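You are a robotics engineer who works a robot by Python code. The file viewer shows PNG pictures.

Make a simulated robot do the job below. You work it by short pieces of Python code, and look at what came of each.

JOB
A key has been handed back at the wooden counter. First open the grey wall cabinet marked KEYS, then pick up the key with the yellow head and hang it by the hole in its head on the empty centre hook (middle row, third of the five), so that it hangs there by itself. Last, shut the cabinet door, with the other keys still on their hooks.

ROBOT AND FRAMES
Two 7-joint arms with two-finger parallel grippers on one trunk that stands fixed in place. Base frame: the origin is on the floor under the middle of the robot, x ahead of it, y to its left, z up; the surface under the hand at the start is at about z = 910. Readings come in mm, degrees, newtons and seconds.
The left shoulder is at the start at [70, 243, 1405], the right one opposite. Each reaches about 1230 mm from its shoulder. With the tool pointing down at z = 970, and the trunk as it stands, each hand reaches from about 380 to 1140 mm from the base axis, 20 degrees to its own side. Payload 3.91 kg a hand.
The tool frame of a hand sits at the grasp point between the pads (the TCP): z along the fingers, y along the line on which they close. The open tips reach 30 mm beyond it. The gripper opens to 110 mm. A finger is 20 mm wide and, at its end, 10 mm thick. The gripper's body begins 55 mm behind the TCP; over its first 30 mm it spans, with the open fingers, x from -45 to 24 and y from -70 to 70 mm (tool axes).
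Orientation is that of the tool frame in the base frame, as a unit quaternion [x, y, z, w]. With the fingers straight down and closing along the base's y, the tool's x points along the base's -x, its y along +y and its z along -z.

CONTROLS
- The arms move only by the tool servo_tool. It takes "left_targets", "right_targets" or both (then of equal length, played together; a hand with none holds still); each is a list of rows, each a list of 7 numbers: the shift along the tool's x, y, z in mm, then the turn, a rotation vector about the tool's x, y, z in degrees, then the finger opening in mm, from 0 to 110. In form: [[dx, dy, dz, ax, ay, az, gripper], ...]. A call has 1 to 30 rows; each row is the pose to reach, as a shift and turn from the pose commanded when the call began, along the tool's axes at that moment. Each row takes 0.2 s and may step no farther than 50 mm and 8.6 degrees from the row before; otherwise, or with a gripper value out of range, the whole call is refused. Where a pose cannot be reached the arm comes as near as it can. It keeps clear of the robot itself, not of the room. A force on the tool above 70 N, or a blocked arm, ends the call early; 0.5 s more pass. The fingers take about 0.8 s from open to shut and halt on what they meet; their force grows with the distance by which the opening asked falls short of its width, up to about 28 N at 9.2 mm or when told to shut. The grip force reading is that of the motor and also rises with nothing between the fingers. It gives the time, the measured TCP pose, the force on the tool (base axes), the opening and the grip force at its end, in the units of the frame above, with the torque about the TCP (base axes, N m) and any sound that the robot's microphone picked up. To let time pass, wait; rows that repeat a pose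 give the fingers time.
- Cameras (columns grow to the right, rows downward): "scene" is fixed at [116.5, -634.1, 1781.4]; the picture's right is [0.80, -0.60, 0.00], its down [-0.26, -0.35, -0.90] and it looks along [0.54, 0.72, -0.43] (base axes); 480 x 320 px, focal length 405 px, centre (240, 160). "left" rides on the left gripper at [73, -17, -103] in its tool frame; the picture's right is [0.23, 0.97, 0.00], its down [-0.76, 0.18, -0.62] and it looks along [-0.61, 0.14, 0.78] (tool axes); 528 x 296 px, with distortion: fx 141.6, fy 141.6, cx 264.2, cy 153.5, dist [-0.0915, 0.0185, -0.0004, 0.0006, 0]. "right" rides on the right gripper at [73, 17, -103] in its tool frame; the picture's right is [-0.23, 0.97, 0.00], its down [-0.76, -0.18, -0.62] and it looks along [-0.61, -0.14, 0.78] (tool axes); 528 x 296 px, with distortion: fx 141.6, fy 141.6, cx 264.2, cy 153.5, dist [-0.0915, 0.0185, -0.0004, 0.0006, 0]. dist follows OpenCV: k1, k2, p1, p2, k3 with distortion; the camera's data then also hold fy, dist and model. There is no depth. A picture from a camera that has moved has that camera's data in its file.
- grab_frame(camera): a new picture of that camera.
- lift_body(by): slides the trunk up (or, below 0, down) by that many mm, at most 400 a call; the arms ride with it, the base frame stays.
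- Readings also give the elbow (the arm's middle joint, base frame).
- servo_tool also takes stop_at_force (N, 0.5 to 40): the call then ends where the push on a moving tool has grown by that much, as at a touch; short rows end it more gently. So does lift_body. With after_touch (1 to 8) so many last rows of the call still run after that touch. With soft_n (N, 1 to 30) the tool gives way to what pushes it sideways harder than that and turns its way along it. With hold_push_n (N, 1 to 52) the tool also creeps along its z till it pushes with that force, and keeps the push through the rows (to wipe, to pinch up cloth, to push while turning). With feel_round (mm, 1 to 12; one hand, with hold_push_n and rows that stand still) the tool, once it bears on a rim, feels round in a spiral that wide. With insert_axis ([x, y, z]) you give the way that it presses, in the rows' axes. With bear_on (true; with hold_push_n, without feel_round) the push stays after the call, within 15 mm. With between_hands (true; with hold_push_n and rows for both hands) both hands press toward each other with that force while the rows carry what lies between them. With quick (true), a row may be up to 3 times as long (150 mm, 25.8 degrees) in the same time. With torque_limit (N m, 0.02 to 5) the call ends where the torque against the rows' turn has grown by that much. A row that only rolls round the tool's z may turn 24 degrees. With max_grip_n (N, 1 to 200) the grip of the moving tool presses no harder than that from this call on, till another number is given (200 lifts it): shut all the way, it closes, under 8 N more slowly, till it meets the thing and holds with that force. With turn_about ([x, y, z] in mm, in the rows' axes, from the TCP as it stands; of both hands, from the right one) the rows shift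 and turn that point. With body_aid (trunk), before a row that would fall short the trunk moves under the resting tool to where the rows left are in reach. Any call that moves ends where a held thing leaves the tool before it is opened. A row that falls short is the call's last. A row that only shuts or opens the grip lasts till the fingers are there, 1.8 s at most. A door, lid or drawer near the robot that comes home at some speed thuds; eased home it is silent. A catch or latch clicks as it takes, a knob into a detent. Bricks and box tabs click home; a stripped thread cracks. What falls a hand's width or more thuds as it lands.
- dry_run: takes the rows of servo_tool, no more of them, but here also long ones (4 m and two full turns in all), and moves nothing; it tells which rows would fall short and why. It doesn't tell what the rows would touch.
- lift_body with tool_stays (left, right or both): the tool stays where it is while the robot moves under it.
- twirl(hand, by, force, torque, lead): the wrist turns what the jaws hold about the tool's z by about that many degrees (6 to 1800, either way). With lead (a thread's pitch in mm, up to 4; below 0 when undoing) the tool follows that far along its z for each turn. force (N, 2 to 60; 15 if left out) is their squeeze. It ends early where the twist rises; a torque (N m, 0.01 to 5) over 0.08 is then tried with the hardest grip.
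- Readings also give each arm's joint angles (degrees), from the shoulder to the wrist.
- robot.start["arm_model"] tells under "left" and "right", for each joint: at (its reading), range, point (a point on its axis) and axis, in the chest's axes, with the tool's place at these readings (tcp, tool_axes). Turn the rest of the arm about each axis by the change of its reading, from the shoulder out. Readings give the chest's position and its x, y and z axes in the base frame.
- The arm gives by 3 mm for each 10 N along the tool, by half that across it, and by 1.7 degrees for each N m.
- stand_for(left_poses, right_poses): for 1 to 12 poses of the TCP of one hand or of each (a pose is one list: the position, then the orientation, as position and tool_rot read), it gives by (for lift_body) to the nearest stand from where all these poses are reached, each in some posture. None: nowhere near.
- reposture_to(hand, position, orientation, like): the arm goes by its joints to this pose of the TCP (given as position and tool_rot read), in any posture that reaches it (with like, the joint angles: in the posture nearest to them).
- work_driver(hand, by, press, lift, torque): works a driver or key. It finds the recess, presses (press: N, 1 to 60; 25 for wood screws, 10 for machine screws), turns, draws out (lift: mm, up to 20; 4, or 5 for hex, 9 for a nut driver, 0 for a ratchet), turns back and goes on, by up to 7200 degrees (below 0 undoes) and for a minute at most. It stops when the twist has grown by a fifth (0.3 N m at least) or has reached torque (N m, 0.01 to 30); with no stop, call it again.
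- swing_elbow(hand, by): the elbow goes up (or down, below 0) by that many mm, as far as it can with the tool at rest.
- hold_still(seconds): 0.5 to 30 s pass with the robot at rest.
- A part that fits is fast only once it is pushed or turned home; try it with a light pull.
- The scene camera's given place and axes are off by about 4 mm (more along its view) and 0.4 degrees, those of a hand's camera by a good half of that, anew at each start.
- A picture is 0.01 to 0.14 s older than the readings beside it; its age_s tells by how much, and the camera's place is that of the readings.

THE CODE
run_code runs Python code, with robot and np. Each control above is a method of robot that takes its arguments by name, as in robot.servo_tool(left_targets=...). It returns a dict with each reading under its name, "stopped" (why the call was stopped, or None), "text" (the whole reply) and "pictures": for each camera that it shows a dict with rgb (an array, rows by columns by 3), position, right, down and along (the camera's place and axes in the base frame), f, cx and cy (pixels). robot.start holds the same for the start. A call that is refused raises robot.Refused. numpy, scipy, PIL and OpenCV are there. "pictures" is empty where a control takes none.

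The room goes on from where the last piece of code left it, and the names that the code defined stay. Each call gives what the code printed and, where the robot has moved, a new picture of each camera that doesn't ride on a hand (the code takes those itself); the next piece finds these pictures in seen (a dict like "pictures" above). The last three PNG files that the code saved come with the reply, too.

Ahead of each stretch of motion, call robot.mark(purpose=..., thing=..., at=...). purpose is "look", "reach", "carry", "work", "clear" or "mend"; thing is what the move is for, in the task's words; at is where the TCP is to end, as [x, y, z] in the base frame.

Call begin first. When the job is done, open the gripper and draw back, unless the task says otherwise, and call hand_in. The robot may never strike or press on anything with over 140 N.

Request:
begin()

```text
The code runs in /workdir/runs/start0.
clock: 0.0
left_position: [600.1, 228.0, 1642.8]
left_tool_rot: [0.0, 1.0, -0.001, 0.001]
left_force: [0.5, 0.4, 0.3]
left_moment: [0.0, 0.01, 0.01]
left_gripper_width: 109.8
left_grasp_force: 0.1
left_joint angles: [120.5, 49.2, -77.7, 107.9, -57.9, 115.2, -111.7]
left_elbow: [390.6, 626.1, 1603.3]
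right_position: [501.8, -209.3, 1642.8]
right_tool_rot: [0.0, 1.0, 0.0, 0.0]
right_force: [0.2, -0.7, -1.1]
right_moment: [-0.02, 0.01, 0.01]
right_gripper_width: 109.8
right_grasp_force: 0.2
right_joint angles: [127.4, 51.9, -79.6, 117.9, -48.8, 111.5, -103.6]
right_elbow: [353.9, -645.8, 1632.2]
trunk travel left (down, up): [-850.0, 90.0]
chest position: [11.4, 0.8, 1404.5]
chest axes: [[1.0, -0.0004, -0.008], [0.0004, 1.0, 0.0], [0.008, 0.0, 1.0]]
at 0 s; pictures: scene
```

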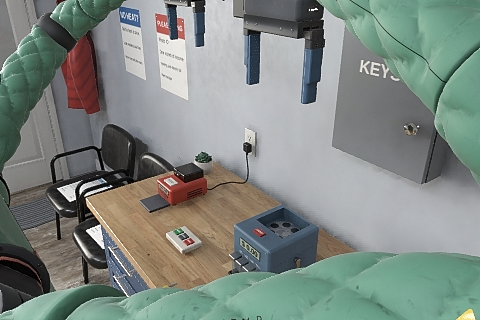

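```python
from PIL import Image
import cv2, json
print(robot.start.keys())
print(robot.start['arm_model'])
def save(p,name,s=2):
    im=Image.fromarray(p['rgb']); im=im.resize((im.width*s,im.height*s),Image.LANCZOS); im.save(name)
P={}
for c in ['scene','left','right']:
    r=robot.grab_frame(camera=c)
    p=r['pictures'][c]; P[c]=p
    print({k:v for k,v in p.items() if k!='rgb'})
    save(p,c+'0.png',3 if c=='scene' else 2)
```

```text
dict_keys(['stopped', 'text', 'clock', 'left_position', 'left_tool_rot', 'left_force', 'left_moment', 'left_gripper_width', 'left_grasp_force', 'left_joint angles', 'left_elbow', 'right_position', 'right_tool_rot', 'right_force', 'right_moment', 'right_gripper_width', 'right_grasp_force', 'right_joint angles', 'right_elbow', 'trunk travel left (down, up)', 'chest position', 'chest axes', 'pictures', 'arm_model'])
{'left': {'at': [120.52, 49.18, -77.73, 107.86, -57.86, 115.2, -111.69], 'range': [[-66.0, 170.0], [-23.0, 147.0], [-147.0, 147.0], [2.0, 144.0], [-164.0, 164.0], [-115.0, 115.0], [-172.0, 172.0]], 'point': [[58.8, 155.9, 1.2], [58.8, 242.5, 1.2], [149.7, 365.3, 55.8], [381.3, 628.1, 204.0], [459.4, 513.4, 291.4], [570.6, 228.3, 438.3], [571.6, 228.2, 383.3]], 'axis': [[0.0, -1.0, 0.0], [-0.5147, 0.0, 0.8574], [-0.5604, -0.7568, -0.3364], [0.6409, -0.1389, -0.755], [-0.3275, 0.84, -0.4326], [0.9288, 0.3702, 0.0156], [-0.0173, 0.0013, 0.9998]], 'slides': [False, False, False, False, False, False, False], 'tcp': [573.9, 228.0, 248.3], 'tool_axes': [[-0.9998, -0.0007, -0.0173], [-0.0007, 1.0, -0.0014], [0.0173, -0.0013, -0.9998]]}, 'right': {'at': [127.42, 51.94, -79.59, 117.91, -48.75, 111.47, -103.63], 'range': [[-66.0, 170.0], [-23.0, 147.0], [-147.0, 147.0], [2.0, 144.0], [-164.0, 164.0], [-115.0, 115.0], [-172.0, 172.0]], 'point':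 [[58.8, -155.8, 1.2], [58.8, -242.5, 1.2], [137.8, -370.2, 62.6], [340.5, -645.8, 228.8], [399.4, -516.6, 311.0], [472.2, -209.6, 436.2], [473.1, -209.6, 381.2]], 'axis': [[0.0, -1.0, 0.0], [0.6139, 0.0, -0.7894], [0.4866, -0.7874, 0.3785], [-0.7161, -0.1114, 0.689], [0.2144, 0.9043, 0.369], [-0.9716, 0.2364, -0.0147], [0.0151, -0.0003, -0.9999]], 'slides': [False, False, False, False, False, False, False], 'tcp': [475.1, -209.7, 246.2], 'tool_axes': [[-0.9999, 0.0007, -0.0151], [0.0007, 1.0, -0.0002], [0.0151, -0.0003, -0.9999]]}}
{'position': array([ 116.5, -634.1, 1781.4]), 'right': array([ 0.801 , -0.5986,  0.    ]), 'down': array([-0.2586, -0.346 , -0.9019]), 'along': array([ 0.5399,  0.7224, -0.4319]), 'f': 404.9, 'cx': 240.0, 'cy': 160.0, 'age_s': 0.034}
{'position': array([ 527.2,  210.6, 1744.7]), 'right': array([-0.2268,  0.974 , -0.0029]), 'down': array([0.7606, 0.179 , 0.624 ]), 'along': array([ 0.6084,  0.1393, -0.7814]), 'f': 141.6, 'cx': 264.2, 'cy': 153.5, 'fy': 141.6, 'dist': array([-0.0915,  0.0185, -0.0004,  0.0006,  0.    ]), 'model': 'radial', 'age_s': 0.045}
{'position': array([ 427.7, -192.2, 1745.6]), 'right': array([ 2.297e-01,  9.733e-01, -2.000e-04]), 'down': array([ 0.7624, -0.1798,  0.6215]), 'along': array([ 0.6049, -0.143 , -0.7833]), 'f': 141.6, 'cx': 264.2, 'cy': 153.5, 'fy': 141.6, 'dist': array([-0.0915,  0.0185, -0.0004,  0.0006,  0.    ]), 'model': 'radial', 'age_s': 0.02}
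at 0 s; pictures: scene0.png, left0.png, right0.png
```

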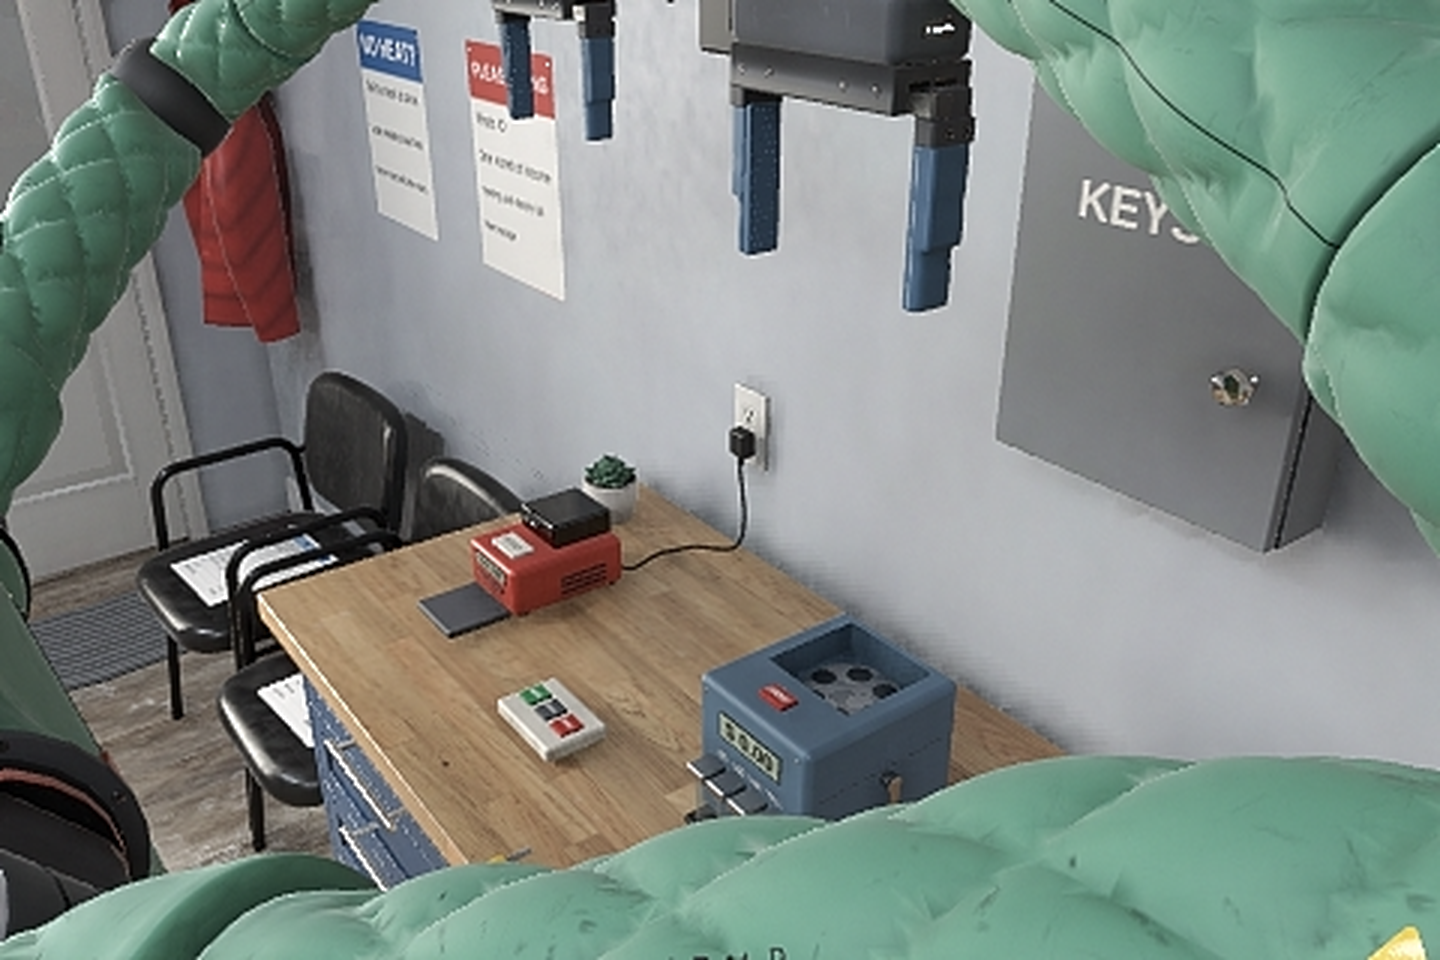

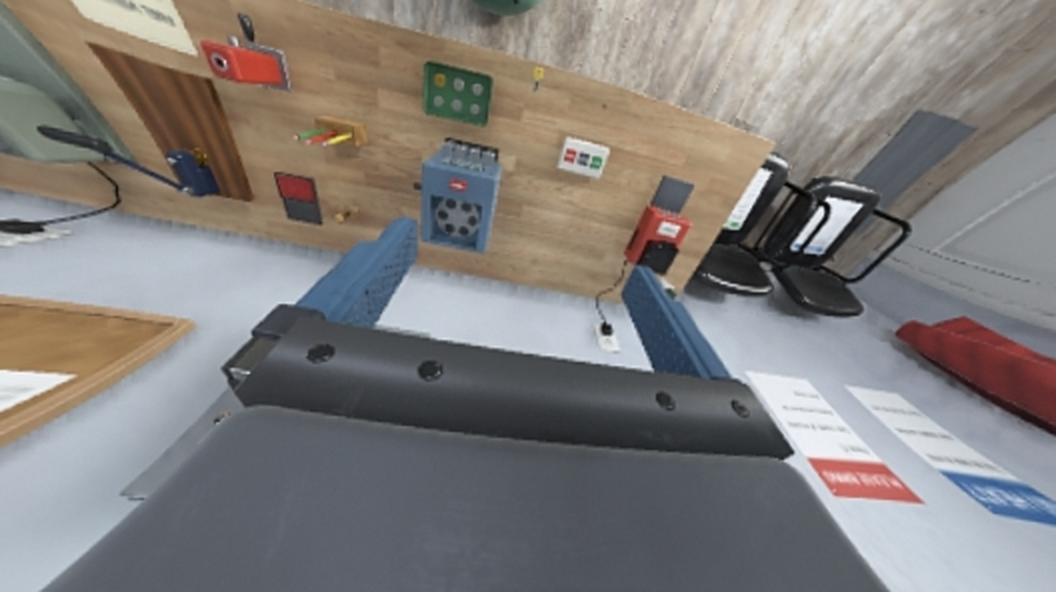

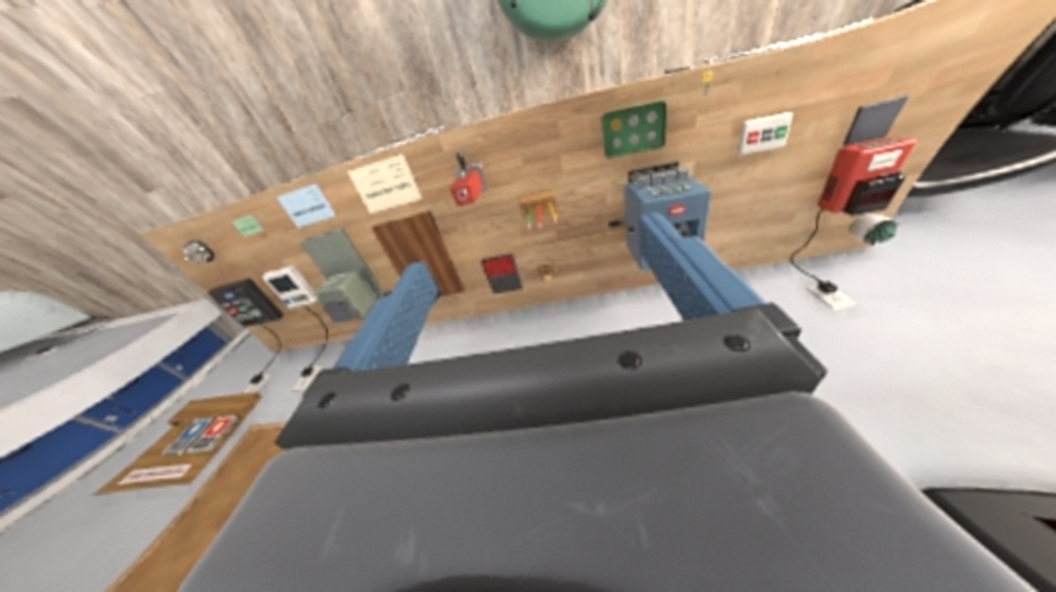

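```python
from scipy.spatial.transform import Rotation as Rot
np.set_printoptions(precision=3,suppress=True,linewidth=150)
def ray(p,u,v):
    if 'dist' in p and p.get('dist') is not None:
        K=np.array([[p['f'],0,p['cx']],[0,p.get('fy',p['f']),p['cy']],[0,0,1]])
        xy=cv2.undistortPointsIter(np.array([[[u,v]]],float),K,np.array(p['dist'],float),None,None,(cv2.TERM_CRITERIA_COUNT|cv2.TERM_CRITERIA_EPS,200,1e-9))[0,0]
    else: xy=np.array([(u-p['cx'])/p['f'],(v-p['cy'])/p['f']])
    d=xy[0]*np.array(p['right'])+xy[1]*np.array(p['down'])+np.array(p['along'])
    return np.array(p['position'],float),d/np.linalg.norm(d)
def proj(p,X):
    X=np.atleast_2d(np.array(X,float))-np.array(p['position'])
    c=np.stack([X@p['right'],X@p['down'],X@p['along']],1)
    x=c[:,0]/c[:,2];y=c[:,1]/c[:,2]
    if p.get('dist') is not None:
        k1,k2,p1,p2,k3=p['dist'];r2=x*x+y*y;g=1+k1*r2+k2*r2**2+k3*r2**3
        x,y=x*g+2*p1*x*y+p2*(r2+2*x*x),y*g+p1*(r2+2*y*y)+2*p2*x*y
    return np.stack([p['f']*x+p['cx'],p.get('fy',p['f'])*y+p['cy']],1)
def hit(p,u,v,ax,val):
    o,d=ray(p,u,v);return o+d*(val-o[ax])/d[ax]
def tri(obs):
    A=np.zeros((3,3));b=np.zeros(3)
    for p,u,v in obs:
        o,d=ray(p,u,v);M=np.eye(3)-np.outer(d,d);A+=M;b+=M@o
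    X=np.linalg.solve(A,b)
    return X,[proj(p,X)[0]-[u,v] for p,u,v in obs]
from PIL import ImageDraw
def crop(p,box,name,s=8,grid=10,marks=None):
    # coordinates: continuous, pixel i covers [i,i+1)
    x0,y0,x1,y1=box
    im=Image.fromarray(p['rgb']).crop(box).resize(((x1-x0)*s,(y1-y0)*s),Image.BICUBIC)
    d=ImageDraw.Draw(im)
    if grid:
        for x in range((x0//grid+1)*grid,x1,grid):
            d.line([((x-x0)*s,0),((x-x0)*s,8)],fill=(255,0,0));d.text(((x-x0)*s+2,8),str(x),fill=(255,0,255))
        for y in range((y0//grid+1)*grid,y1,grid):
            d.line([(0,(y-y0)*s),(8,(y-y0)*s)],fill=(255,0,0));d.text((10,(y-y0)*s-4),str(y),fill=(255,0,255))
    if marks is not None:
        for m in marks:
            x=(m[0]-x0)*s;y=(m[1]-y0)*s
            d.line([(x-5,y),(x+5,y)],fill=(255,0,0));d.line([(x,y-5),(x,y+5)],fill=(255,0,0))
    im.save(name)
crop(P['left'],(245,20,295,60),'a.png',16)
crop(P['scene'],(320,0,480,200),'b.png',6)
crop(P['left'],(40,140,240,270),'c.png',6)
print(tri([(P['left'],269.3,37),(P['right'],354,38.5)]))
print(hit(P['left'],269.3,37,2,910),hit(P['right'],354,38.5,2,910))
print('outlet',tri([(P['left'],303,165),(P['right'],413.5,143.5),(P['scene'],247,147)]))
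print('counter back',hit(P['scene'],215,162,2,910),hit(P['scene'],353,249,2,910),hit(P['left'],250,139,2,910),hit(P['right'],280,151,2,910))
print('counter front',hit(P['scene'],86.5,198,2,910),hit(P['scene'],155,287,2,910))
```

```text
(array([484.398, 223.413, 939.871]), [array([ 0.369, -0.864]), array([-0.269,  0.978])])
[486.618 223.02  910.   ] [482.713 239.79  910.   ]
outlet (array([1059.262,  580.406, 1103.151]), [array([-0.077, -0.188]), array([0.321, 0.476]), array([-0.213,  0.389])])
counter back [1093.364  878.927  910.   ] [1093.63    28.688  910.   ] [1073.538  233.377  910.   ] [1076.867 -224.935  910.   ]
counter front [474.084 912.628 910.   ] [470.815 267.472 910.   ]
at 0 s; pictures: a.png, b.png, c.png
```

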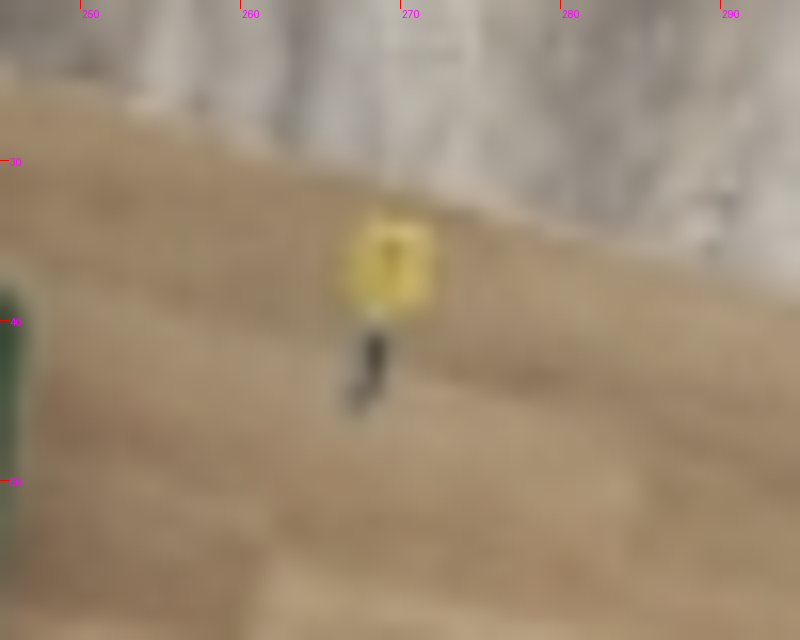

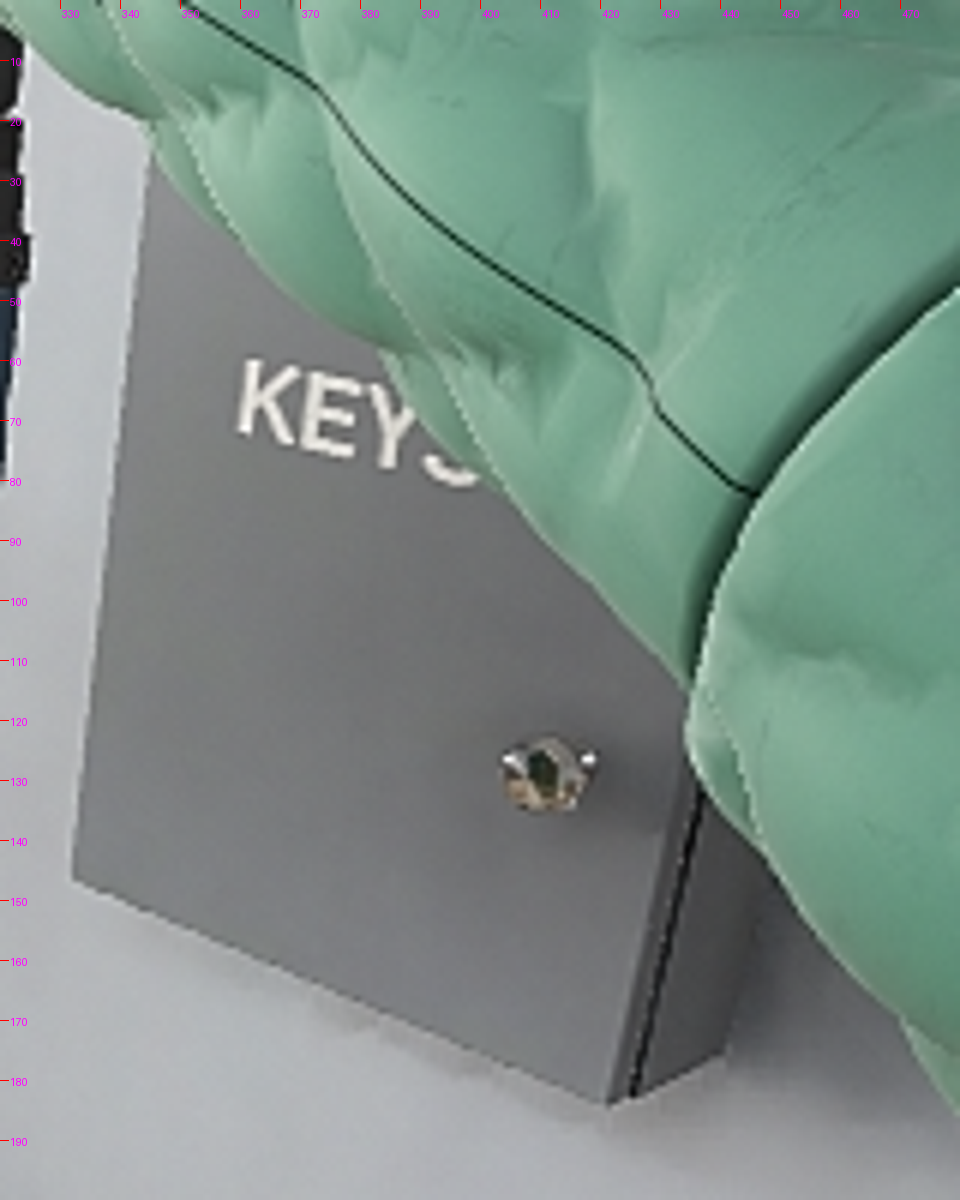

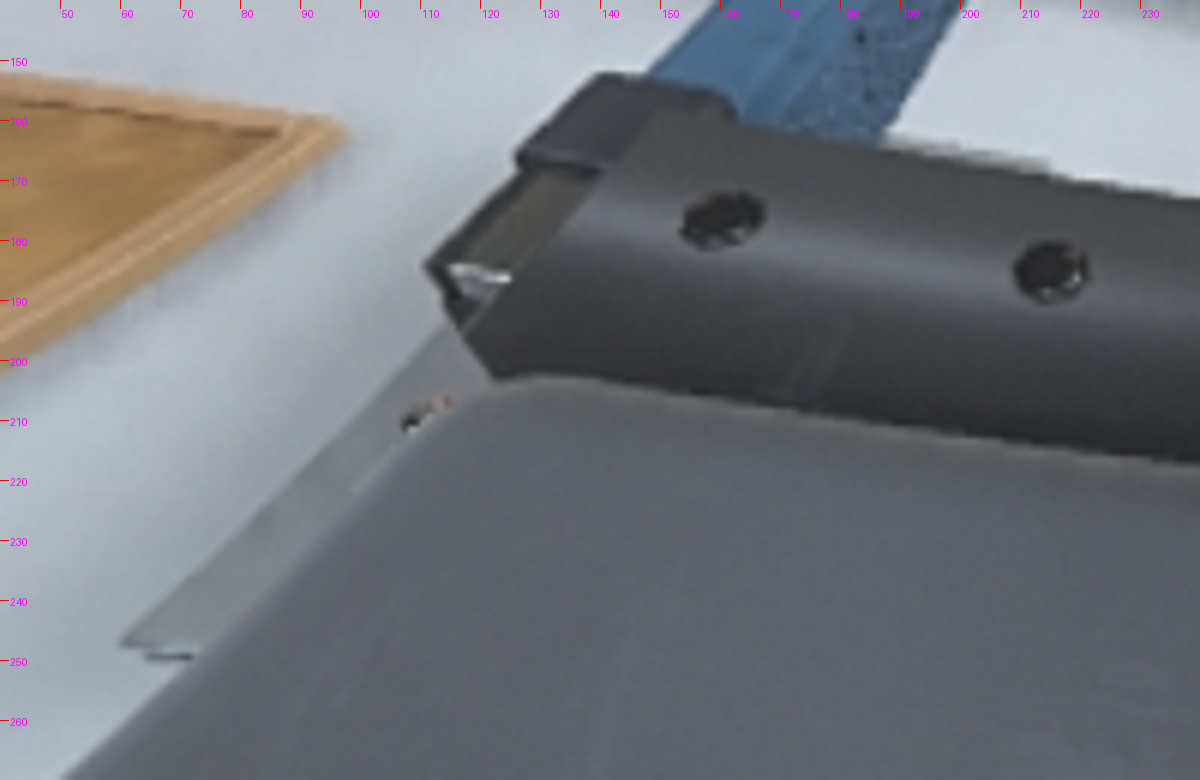

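```python
S=P['scene']
for W in [1070,1080,1090]:
    a=hit(S,441,175.5,0,W); b=hit(S,421.3,184.2,2,a[2]); c=hit(S,332,146.3,2,a[2]); g=hit(S,425.3,182.6,2,a[2])
    print(W,a,b,c,g, 'knob base',hit(S,415,127.5,0,b[0]), 'top',hit(P['left'],59.5,247,0,b[0]))
print('knob',tri([(S,410,129),(P['left'],109,210)]))
print('key',hit(S,166,286,2,910),hit(S,176,283.5,2,910))
crop(S,(140,260,200,300),'a.png',16)
crop(S,(395,115,430,145),'b.png',24,5)
crop(P['right'],(330,20,380,60),'c.png',16)
```

```text
1070 [1070.    -210.613 1301.968] [ 988.02  -206.1   1301.968] [ 989.225   80.294 1301.968] [1003.344 -207.457 1301.968] knob base [ 988.02  -161.794 1435.9  ] top [ 988.02  -180.504 1650.501]
1080 [1080.    -206.171 1296.939] [ 997.16  -201.612 1296.939] [ 998.377   87.787 1296.939] [1012.645 -202.983 1296.939] knob base [ 997.16  -156.841 1432.276] top [ 997.16  -188.261 1648.632]
1090 [1090.    -201.73  1291.911] [1006.301 -197.123 1291.911] [1007.53    95.279 1291.911] [1021.946 -198.508 1291.911] knob base [1006.301 -151.887 1428.653] top [1006.301 -196.018 1646.764]
knob (array([ 980.303, -166.954, 1495.75 ]), [array([ 10.035, -24.627]), array([ 10.584, -19.082])])
key [499.315 251.448 910.   ] [528.681 242.835 910.   ]
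at 0 s; pictures: a.png, b.png, c.png
```

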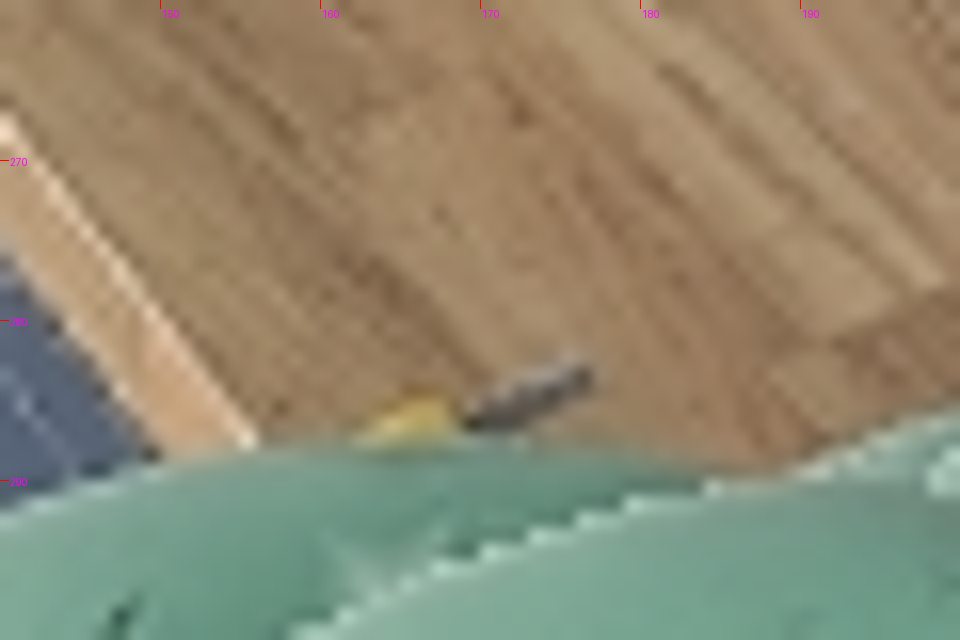

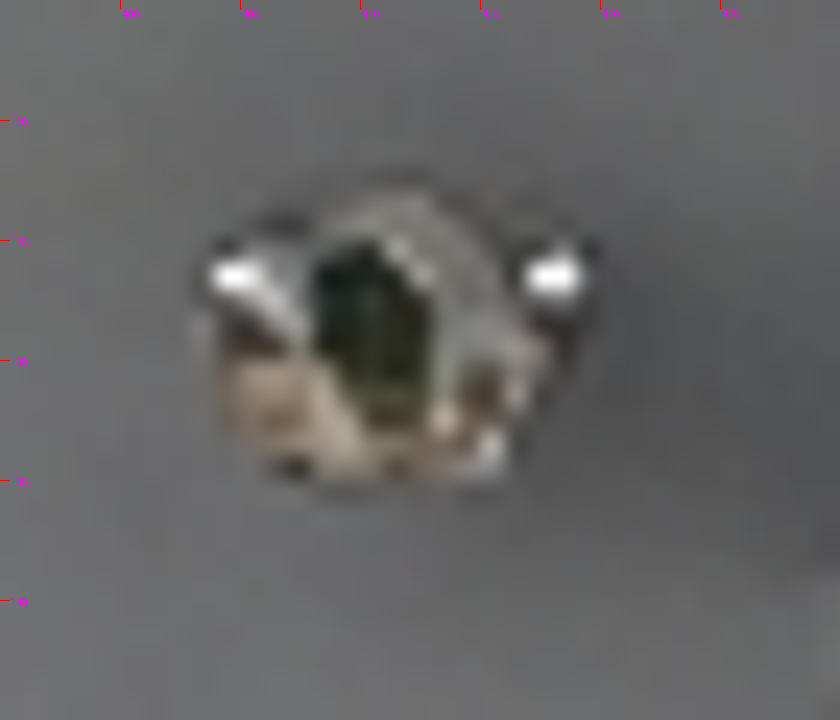

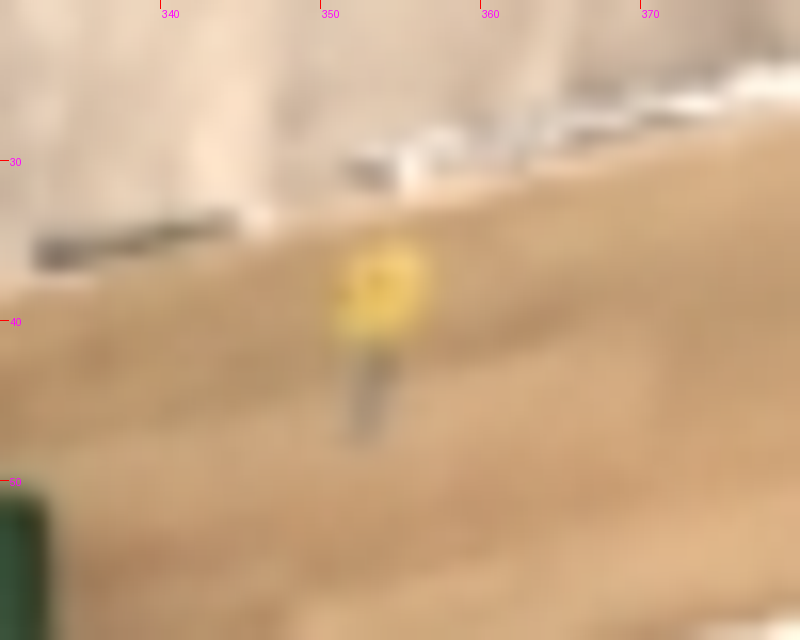

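```python
from scipy.spatial.transform import Slerp
last=robot.start
def pose(h,r=None):
    r=r or last
    return np.array(r[h+'_position'],float),Rot.from_quat(r[h+'_tool_rot'])
def Rzx(z,x):
    z=np.array(z,float);z/=np.linalg.norm(z);x=np.array(x,float);x-=z*(x@z);x/=np.linalg.norm(x)
    return Rot.from_matrix(np.stack([x,np.cross(z,x),z],1))
def rows_from(base,poses):
    p0,R0=base
    return [list(map(float,np.r_[R0.inv().apply(p-p0),np.degrees((R0.inv()*R).as_rotvec()),g])) for p,R,g in poses]
def ease(n,a=0.25):
    t=np.linspace(0,1,2001);v=np.minimum(1,np.minimum(t,1-t)/a);v=0.5-0.5*np.cos(np.pi*v)+0.08
    s=np.cumsum(v);s=(s-s[0])/(s[-1]-s[0]);return np.interp(np.arange(1,n+1)/n,t,s)
def line(a,b,g0,g1,n,via=None,e=0.25):
    sl=Slerp([0,1],Rot.concatenate([a[1],b[1]]));out=[]
    pts=[np.array(a[0],float)]+[np.array(v,float) for v in (via or [])]+[np.array(b[0],float)]
    for s in ease(n,e):
        s=min(1,s);q=pts
        while len(q)>1:q=[q[i]*(1-s)+q[i+1]*s for i in range(len(q)-1)]
        out.append((q[0],sl(s),g0+(g1-g0)*s))
    return out
def maxstep(base,poses):
    pp=[(base[0],base[1],0)]+poses
    return max(np.linalg.norm(pp[i+1][0]-pp[i][0]) for i in range(len(poses))),max(np.degrees((pp[i][1].inv()*pp[i+1][1]).magnitude()) for i in range(len(poses)))
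AM=robot.start['arm_model']
def fk(h,q,r=None):
    r=r or last
    m=AM[h];R=Rot.identity();t=np.zeros(3);pts=[]
    for i in range(7):
        pt=np.array(m['point'][i]);ax=np.array(m['axis'][i])
        pts.append(R.apply(pt)+t)
        Ri=Rot.from_rotvec(ax*np.radians(q[i]-m['at'][i]));ti=pt-Ri.apply(pt)
        t=R.apply(ti)+t;R=R*Ri
    C=np.array(r['chest axes']).T;c=np.array(r['chest position'])
    T=Rot.from_matrix(C)*R*Rot.from_matrix(np.array(m['tool_axes']).T)
    return C@(R.apply(m['tcp'])+t)+c,T,[C@p+c for p in pts]
print(fk('left',last['left_joint angles'])[0],fk('right',last['right_joint angles'])[0])
Rfwd=Rzx([1,0,0],[0,0,-1]);Rdown=Rzx([0,0,-1],[-1,0,0])
L=line(pose('left'),(np.array([880,-158,1432.]),Rfwd),110,60,16)
Rr=line(pose('right'),(np.array([480,-150,1130.]),Rdown),110,60,16)
print(maxstep(pose('left'),L),maxstep(pose('right'),Rr))
r=robot.dry_run(left_targets=rows_from(pose('left'),L),right_targets=rows_from(pose('right'),Rr));print(r)
```

```text
[ 587.263  228.674 1648.082] [ 488.667 -208.914 1646.731]
(np.float64(42.39667041532886), np.float64(7.30996258740284)) (np.float64(42.01894788244522), np.float64(0.0))
{'stopped': None, 'text': 'every row is in reach', 'every row is in reach': '', 'pictures': {}}
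at 0 s; pictures: scene
```

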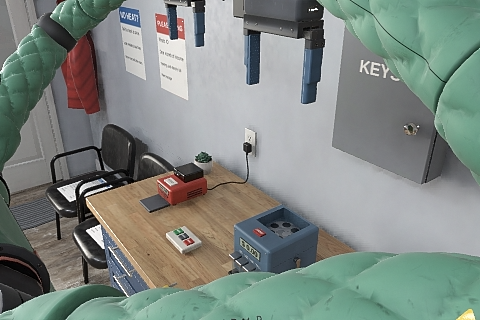

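```python
H=np.array([1008,88,0.])
def arc(p,R,deg,H):
    Q=Rot.from_euler('z',-deg,degrees=True);return Q.apply(p-H)+H,Q*R
g=np.array([963,-158,1432.])
for nm,x in [('cam below',[0,0,-1]),('cam left',[0,1,0]),('cam right',[0,-1,0]),('cam top',[0,0,1])]:
    R=Rzx([1,0,0],x)
    L=line(pose('left'),(np.array([880,-158,1432.]),R),110,60,8)+[(g,R,60)]+[(*arc(g,R,a,H),20) for a in range(10,111,10)]
    print(nm,robot.dry_run(left_targets=rows_from(pose('left'),L))['text'])
Rup=Rzx([1,0,0],[0,0,1])
k=np.array([490,235,941.])
for sgn in [1,-1]:
    Q=[(np.array([480,-150,1130.]),Rdown,60),(k+[0,0,80],Rdown,50),(k,Rdown,50),(k+[0,0,80],Rdown,50)]
    for s in np.linspace(0,1,9)[1:]:
        Q.append(((k+[0,0,80])*(1-s)+s*np.array([900,-57,1470]),Rot.from_euler('y',-90*s,degrees=True)*Rdown*Rot.from_euler('z',sgn*180*s,degrees=True),20))
    Q.append((np.array([1030,-57,1470.]),Q[-1][1],20))
    try: print(sgn,robot.dry_run(right_targets=rows_from(pose('right'),Q))['text'])
    except Exception as e: print(e)
```

```text
cam below left hand would fall short: row 11, 12, 13, 14, 15, 16, 17, 18, 19, 20 (row 11: joint 3, 5 at its end (1 is at the shoulder); short by 21.0 mm and 6.0 degrees; another posture of the arm reaches the last pose; with body_aid the robot looks for a place from which the rows are in reach)
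cam left left hand would fall short: row 11, 12, 13, 14, 15, 16, 17, 18, 19 (row 11: joint 3, 5 at its end (1 is at the shoulder); short by 21.0 mm and 6.0 degrees; another posture of the arm reaches the last pose; with body_aid the robot looks for a place from which the rows are in reach)
cam right left hand would fall short: row 11, 12, 13, 14, 15, 16, 17, 18, 19, 20 (row 11: joint 3, 5 at its end (1 is at the shoulder); short by 21.0 mm and 6.0 degrees; another posture of the arm reaches the last pose; with body_aid the robot looks for a place from which the rows are in reach)
cam top left hand would fall short: row 6, 7, 8, 9, 10, 11, 12, 13, 14 (row 6: joint 5 at its end (1 is at the shoulder); short by 12.0 mm and 4.0 degrees; another posture of the arm reaches the last pose; with body_aid the robot looks for a place from which the rows are in reach)
1 every row is in reach
-1 right hand would fall short: row 10, 11, 12, 13 (row 10: joint 3, 7 at its end (1 is at the shoulder); short by 6.0 mm and 2.0 degrees; another posture of the arm reaches the last pose; with body_aid the robot looks for a place from which the rows are in reach)
at 0 s; pictures: scene
```

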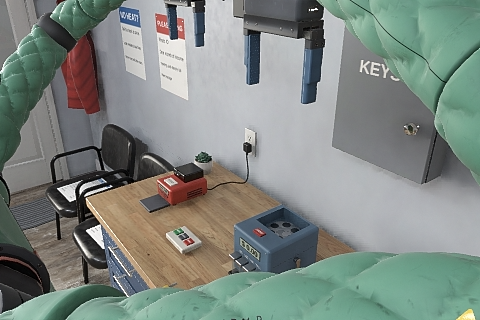

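```python
from scipy.optimize import least_squares
def ik(h,p,R,q0,w=0.02):
    rg=np.array(AM[h]['range']);q0=np.clip(np.array(q0,float),rg[:,0]+1,rg[:,1]-1)
    def f(q):
        a,T,_=fk(h,q);return np.r_[a-p,np.degrees((T*R.inv()).as_rotvec())*4,w*(q-q0)]
    s=least_squares(f,q0,bounds=(rg[:,0],rg[:,1]));return s.x,np.linalg.norm(s.fun[:6])
for nm,x in [('cam below',[0,0,-1]),('cam left',[0,1,0]),('cam top',[0,0,1])]:
  R=Rzx([1,0,0],x)
  for q0 in [last['left_joint angles'],[80,10,-80,70,0,-50,0],[60,0,-40,70,0,-50,-90]]:
    print(nm,q0);q=q0
    for lab,(p_,R_) in [('pre',(np.array([880,-158,1432.]),R))]+[(a,arc(g,R,a,H)) for a in range(0,101,20)]:
        q,e=ik('left',p_,R_,q);print('  ',lab,q.round(0),round(e,1),fk('left',q)[2][3].round(0))
```

```text
cam below [120.5, 49.2, -77.7, 107.9, -57.9, 115.2, -111.7]
   pre [ 111.   10. -112.   98. -164.   81.  -70.] 0.0 [ 578.  305. 1585.]
   0 [ 110.    8. -114.   86. -164.   72.  -71.] 0.0 [ 583.  282. 1576.]
   20 [ 139.   -4. -147.  103. -164.   54.  -28.] 20.7 [ 449.  182. 1788.]
   40 [  70.   32.  -64.  114. -164.   41. -123.] 0.1 [ 526.  498. 1260.]
   60 [  86.   48.  -82.  116. -147.   10. -124.] 0.0 [ 462.  618. 1382.]
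   80 [ 104.   54. -105.  110. -162.  -26. -103.] 0.0 [ 408.  661. 1478.]
   100 [ 109.   53. -114.   97. -164.  -60. -101.] 0.0 [ 408.  655. 1507.]
cam below [80, 10, -80, 70, 0, -50, 0]
   pre [ 59.   2. -51.  98. -23. -77.  52.] 0.0 [ 548.  229. 1149.]
   0 [ 63.   0. -49.  86. -22. -69.  54.] 0.0 [ 562.  218. 1178.]
   20 [ 60.  11. -50. 103.  -3. -60.  48.] 0.0 [ 545.  323. 1155.]
   40 [ 61.  26. -51. 114.  21. -45.  42.] 0.0 [ 516.  455. 1180.]
   60 [ 75.  46. -69. 116.  54. -16.  30.] 0.0 [ 463.  605. 1314.]
   80 [ 50.  38. -31. 110. 112. -47. -35.] 0.0 [ 427.  559. 1146.]
   100 [ 50.  35. -24.  97. 132. -74. -50.] 0.0 [ 439.  542. 1143.]
cam below [60, 0, -40, 70, 0, -50, -90]
   pre [ 40. -23. -24.  98. -39. -60.  22.] 0.0 [ 415.   18. 1053.]
   0 [ 47. -22. -21.  86. -38. -54.  26.] 0.0 [ 458.   30. 1092.]
   20 [ 43. -10. -25. 103.  -6. -58.  13.] 0.0 [ 456.  130. 1042.]
   40 [ 42.   2. -24. 114.  26. -58.   4.] 0.0 [ 456.  247. 1024.]
   60 [ 40.  10. -16. 116.  61. -61. -12.] 0.0 [ 442.  330. 1021.]
   80 [ 41.  13.  -6. 110.  91. -75. -29.] 0.0 [ 442.  359. 1028.]
   100 [ 45.  14.  -1.  97. 112. -93. -38.] 0.0 [ 469.  377. 1063.]
cam left [120.5, 49.2, -77.7, 107.9, -57.9, 115.2, -111.7]
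   pre [ 123.    4. -126.   98. -155.   76. -146.] 0.0 [ 536.  247. 1682.]
   0 [ 120.    2. -127.   86. -156.   68. -149.] 0.0 [ 552.  233. 1653.]
   20 [ 139.   -4. -147.  103. -164.   54. -118.] 20.7 [ 449.  182. 1788.]
   40 [ 111.   34. -107.  113. -164.   37. -172.] 43.2 [ 514.  512. 1562.]
   60 [ 114.   45. -111.  116. -164.    8. -172.] 56.4 [ 447.  601. 1559.]
   80 [ 114.   52. -114.  110. -164.  -26. -172.] 67.7 [ 402.  651. 1540.]
   100 [ 109.   53. -111.   96. -164.  -60. -172.] 71.6 [ 408.  656. 1505.]
cam left [80, 10, -80, 70, 0, -50, 0]
   pre [ 86.  13. -82.  98.  -3. -84.  -8.] 0.0 [ 604.  331. 1369.]
   0 [ 86.  11. -82.  86.  -2. -75.  -7.] 0.0 [ 607.  311. 1373.]
   20 [ 85.  23. -82. 103.   2. -60.  -9.] 0.0 [ 582.  419. 1369.]
   40 [ 86.  36. -82. 114.   7. -38. -10.] 0.0 [ 531.  528. 1378.]
   60 [ 92.  48. -89. 116.  12.  -9. -10.] 0.0 [ 460.  619. 1418.]
   80 [ 97.  55. -96. 110.   7.  25.  -4.] 0.0 [ 409.  665. 1444.]
   100 [ 97.  55. -97.  97.   5.  58.  -2.] 0.0 [ 408.  665. 1444.]
cam left [60, 0, -40, 70, 0, -50, -90]
   pre [ 46. -13. -33.  98. -34. -67. -58.] 0.0 [ 466.   98. 1065.]
   0 [ 51. -13. -30.  86. -33. -60. -55.] 0.0 [ 497.  100. 1103.]
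   20 [ 48.  -2. -33. 103.  -5. -59. -65.] 0.0 [ 490.  202. 1064.]
   40 [ 47.  12. -32. 114.  26. -53. -73.] 0.0 [ 481.  332. 1063.]
   60 [ 45.  22. -26. 116.  64. -49. -95.] 0.0 [ 452.  428. 1068.]
   80 [  42.   22.  -14.  110.   97.  -65. -120.] 0.0 [ 437.  435. 1055.]
   100 [  46.   22.   -8.   97.  118.  -86. -132.] 0.0 [ 458.  437. 1080.]
cam top [120.5, 49.2, -77.7, 107.9, -57.9, 115.2, -111.7]
   pre [ 111.   10. -112.   98. -164.   81.  109.] 0.1 [ 578.  305. 1585.]
   0 [ 110.    8. -114.   86. -164.   72.  109.] 0.0 [ 583.  282. 1576.]
   20 [ 139.   -4. -147.  103. -164.   54.  152.] 20.7 [ 449.  182. 1788.]
   40 [  70.   32.  -64.  114. -164.   41.   57.] 0.1 [ 526.  498. 1260.]
   60 [  86.   48.  -82.  116. -147.   10.   56.] 0.0 [ 462.  618. 1382.]
   80 [ 104.   54. -105.  110. -162.  -26.   77.] 0.0 [ 408.  661. 1478.]
   100 [ 109.   53. -114.   97. -164.  -60.   79.] 0.0 [ 408.  655. 1507.]
cam top [80, 10, -80, 70, 0, -50, 0]
   pre [ 113.    9. -114.   98.   18.  -80.  -68.] 0.0 [ 572.  297. 1604.]
   0 [ 111.    7. -115.   86.   17.  -72.  -70.] 0.0 [ 581.  279. 1583.]
   20 [ 113.   19. -114.  103.    5.  -59.  -66.] 0.0 [ 558.  389. 1592.]
   40 [ 111.   33. -112.  114.   -8.  -39.  -64.] 0.0 [ 516.  509. 1561.]
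   60 [ 99.  48. -98. 116. -19.  -9. -65.] 0.0 [ 458.  618. 1462.]
   80 [ 87.  55. -83. 110. -10.  25. -79.] 0.0 [ 411.  665. 1391.]
   100 [ 85.  55. -80.  97.  -6.  59. -83.] 0.0 [ 411.  665. 1382.]
cam top [60, 0, -40, 70, 0, -50, -90]
   pre [  67.    7.  -60.   98.  -17.  -81. -118.] 0.0 [ 576.  277. 1213.]
   0 [  70.    5.  -60.   86.  -16.  -72. -116.] 0.0 [ 584.  261. 1234.]
   20 [  67.   17.  -60.  103.   -1.  -60. -121.] 0.0 [ 564.  368. 1219.]
   40 [  69.   31.  -61.  114.   17.  -42. -125.] 0.0 [ 525.  492. 1246.]
   60 [  85.   47.  -81.  116.   35.  -11. -126.] 0.0 [ 462.  617. 1377.]
   80 [ 104.   54. -105.  110.   20.   26. -104.] 0.0 [ 408.  661. 1482.]
   100 [ 106.   54. -109.   97.   13.   59.  -98.] 0.0 [ 408.  660. 1488.]
at 0 s; pictures: none, as the robot has not moved
```

```python
qa=np.array(last['left_joint angles']);qb,e=ik('left',np.array([870,-158,1432.]),Rup,[86,13,-82,98,-3,-84,-98]);print(qb,e)
for s in np.linspace(0,1,9):
    a,T,pts=fk('left',qa+(qb-qa)*s);print(a.round(0),T.apply([0,0,1]).round(2),pts[5].round(0))
def show(r):
    print(r['text'])
def go(left=None,right=None,bl=None,br=None,**kw):
    global last
    a={}
    if left is not None:a['left_targets']=rows_from(bl or pose('left'),left)
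    if right is not None:a['right_targets']=rows_from(br or pose('right'),right)
    r=robot.servo_tool(**a,**kw);last=r;return r
tgt=np.array([480,-70,1130.])
Rr=line(pose('right'),(tgt,Rdown),110,60,15,via=[[495,-190,1250]])
print(maxstep(pose('right'),Rr))
Rr=line(pose('right'),(tgt,Rdown),110,60,18,via=[[495,-180,1330]])
print(maxstep(pose('right'),Rr))
robot.mark(purpose='reach',thing='key with the yellow head',at=list(tgt))
r=go(right=Rr);show(r)
```

```text
[ 85.414  13.373 -81.902  99.341  -2.689 -85.491 -97.677] 0.00018682369909819564
[ 587.  229. 1648.] [ 0.01 -0.   -1.  ] [ 585.  229. 1838.]
[ 615.  104. 1623.] [-0.05 -0.41 -0.91] [ 624.  181. 1796.]
[ 636.   -9. 1624.] [-0.1  -0.74 -0.66] [ 655.  133. 1749.]
[ 665.  -96. 1641.] [-0.08 -0.95 -0.3 ] [ 680.   84. 1699.]
[ 711. -154. 1655.] [ 0.08 -1.    0.05] [ 696.   35. 1646.]
[ 771. -183. 1647.] [ 0.35 -0.89  0.29] [ 705.  -14. 1591.]
[ 830. -189. 1604.] [ 0.66 -0.66  0.36] [ 705.  -63. 1537.]
[ 868. -178. 1528.] [ 0.91 -0.35  0.24] [ 696. -111. 1483.]
[ 870. -158. 1432.] [ 1. -0.  0.] [ 680. -158. 1432.]
(np.float64(59.81256404581344), np.float64(0.0))
(np.float64(42.6519844552236), np.float64(0.0))
clock: 4.7
left_position: [600.6, 229.5, 1643.0]
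left_tool_rot: [0.0, 1.0, -0.001, 0.0]
left_force: [-0.5, 0.3, 0.6]
left_moment: [0.0, -0.02, 0.02]
left_gripper_width: 109.8
left_grasp_force: 0.0
left_joint angles: [120.5, 49.2, -77.7, 108.0, -57.8, 115.2, -111.6]
left_elbow: [390.6, 626.1, 1603.3]
right_position: [477.9, -70.2, 1130.8]
right_tool_rot: [0.002, 1.0, 0.0, -0.002]
right_force: [0.6, -0.4, -0.1]
right_moment: [-0.01, -0.02, 0.0]
right_gripper_width: 60.0
right_grasp_force: 0.1
right_joint angles: [94.0, 39.7, -105.9, 138.5, -98.3, 78.9, -80.6]
right_elbow: [507.8, -560.8, 1427.7]
right joints allow a turn about the tool's z of: [250.0, -90.0]
trunk travel left (down, up): [-850.0, 90.0]
chest position: [12.6, 1.3, 1404.5]
chest axes: [[1.0, 0.0001, -0.0087], [-0.0001, 1.0, -0.0009], [0.0087, 0.0009, 1.0]]
at 5 s; pictures: scene
```

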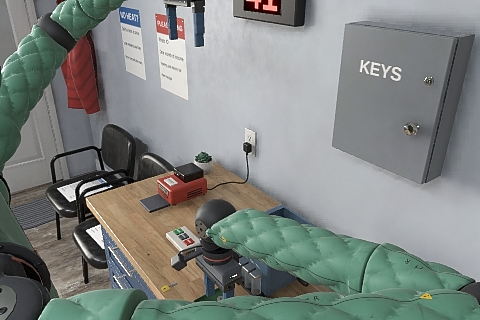

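```python
def grab(c,n=1):
    ps=[robot.grab_frame(camera=c)['pictures'][c] for _ in range(n)]
    p=dict(ps[-1]);p['rgb']=np.clip(np.mean([q['rgb'].astype(float) for q in ps],0)+0.5,0,255).astype(np.uint8);return p
S1=grab('scene');R1=grab('right')
crop(S1,(320,10,480,195),'a.png',6);save(R1,'b.png',3)
print('lock',tri([(S1,427.5,80.5),(P['left'],109,210)]))
print('top right',tri([(S1,458,37.5),(P['left'],71,250)]),tri([(S1,474,35),(P['left'],59.5,247)]))
```

```text
lock (array([ 998.485, -164.062, 1550.068]), [array([ 0.481, -1.014]), array([ 0.577, -0.782])])
top right (array([1035.625, -192.218, 1644.316]), [array([ 0.365, -1.073]), array([ 1.073, -1.129])]) (array([1037.753, -222.253, 1645.599]), [array([-0.899,  2.491]), array([-2.889,  2.684])])
at 5 s; pictures: a.png, b.png
```

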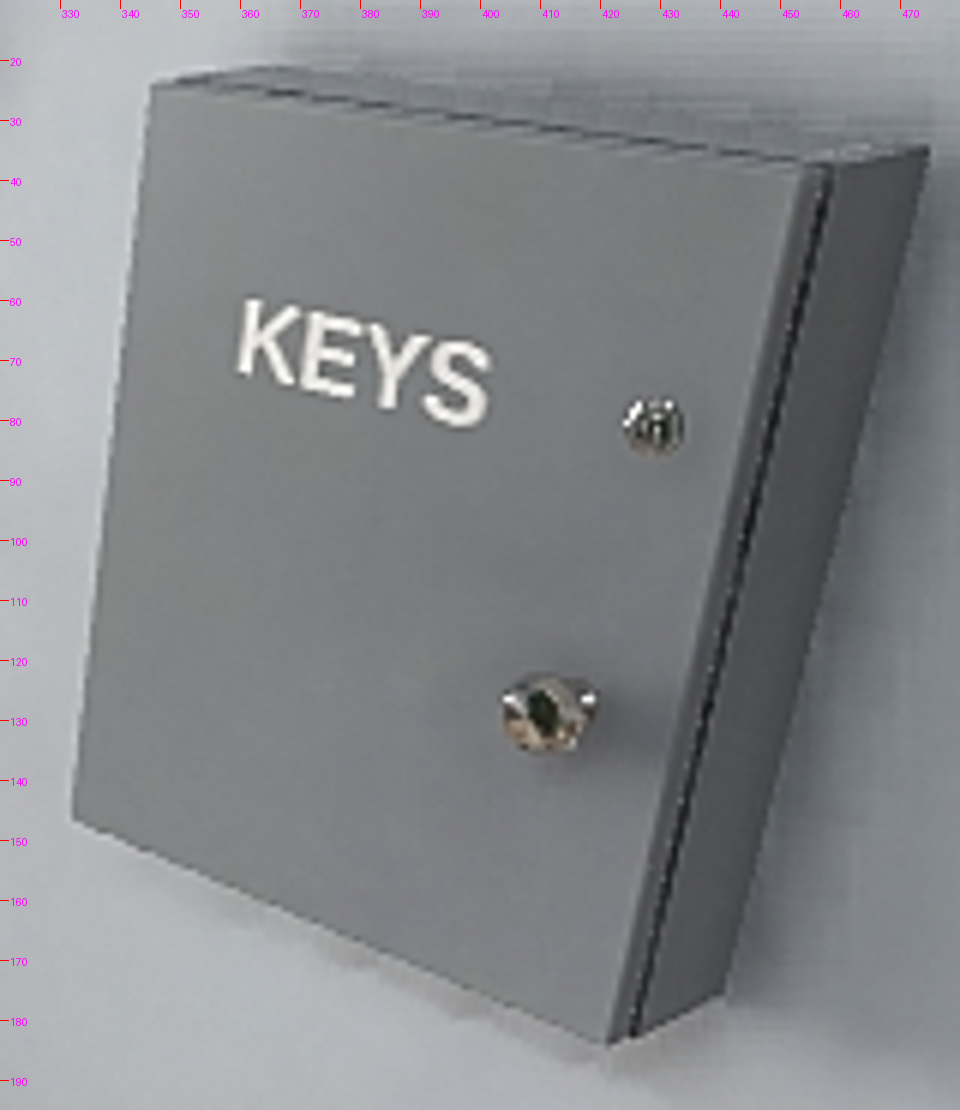

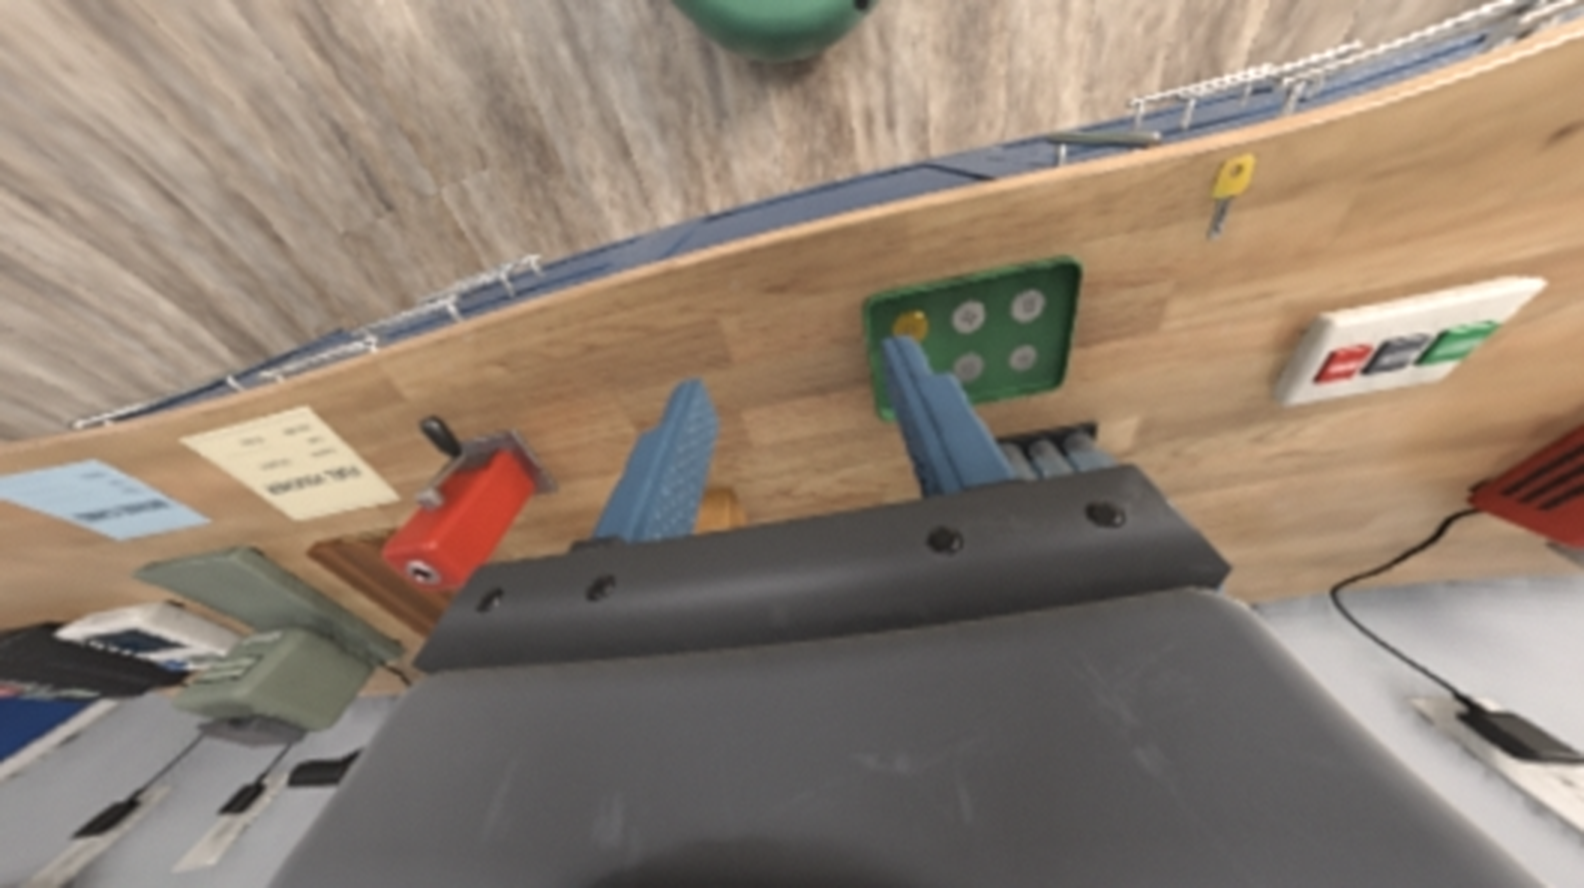

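```python
tgt=[875,-162,1434]
robot.mark(purpose='reach',thing='knob of the cabinet door',at=tgt)
r=robot.reposture_to(hand='left',position=tgt,orientation=list(Rup.as_quat()),like=[88,13,-85,99,0,-85,-95]);last=r;show(r)
L2=grab('left');save(L2,'a.png',3)
```

```text
clock: 11.5
left_position: [874.8, -161.6, 1434.5]
left_tool_rot: [0.707, -0.002, 0.707, 0.001]
left_force: [-0.8, 0.7, 0.5]
left_moment: [0.01, 0.02, 0.02]
left_gripper_width: 109.8
left_grasp_force: 0.0
left_joint angles: [92.1, 14.0, -88.4, 100.5, 2.0, -86.4, -91.6]
left_elbow: [604.2, 339.7, 1423.3]
right_position: [477.7, -72.6, 1130.3]
right_tool_rot: [0.002, 1.0, 0.001, -0.002]
right_force: [-0.6, 0.3, -0.5]
right_moment: [0.05, 0.03, 0.04]
right_gripper_width: 60.0
right_grasp_force: 0.1
right_joint angles: [94.1, 39.5, -105.7, 138.7, -98.2, 79.0, -80.3]
right_elbow: [509.6, -559.5, 1425.3]
trunk travel left (down, up): [-850.0, 90.0]
chest position: [13.8, -1.7, 1403.9]
chest axes: [[0.9999, 0.0, -0.0102], [0.0, 1.0, 0.0019], [0.0102, -0.0019, 0.9999]]
at 12 s; pictures: scene, a.png
```

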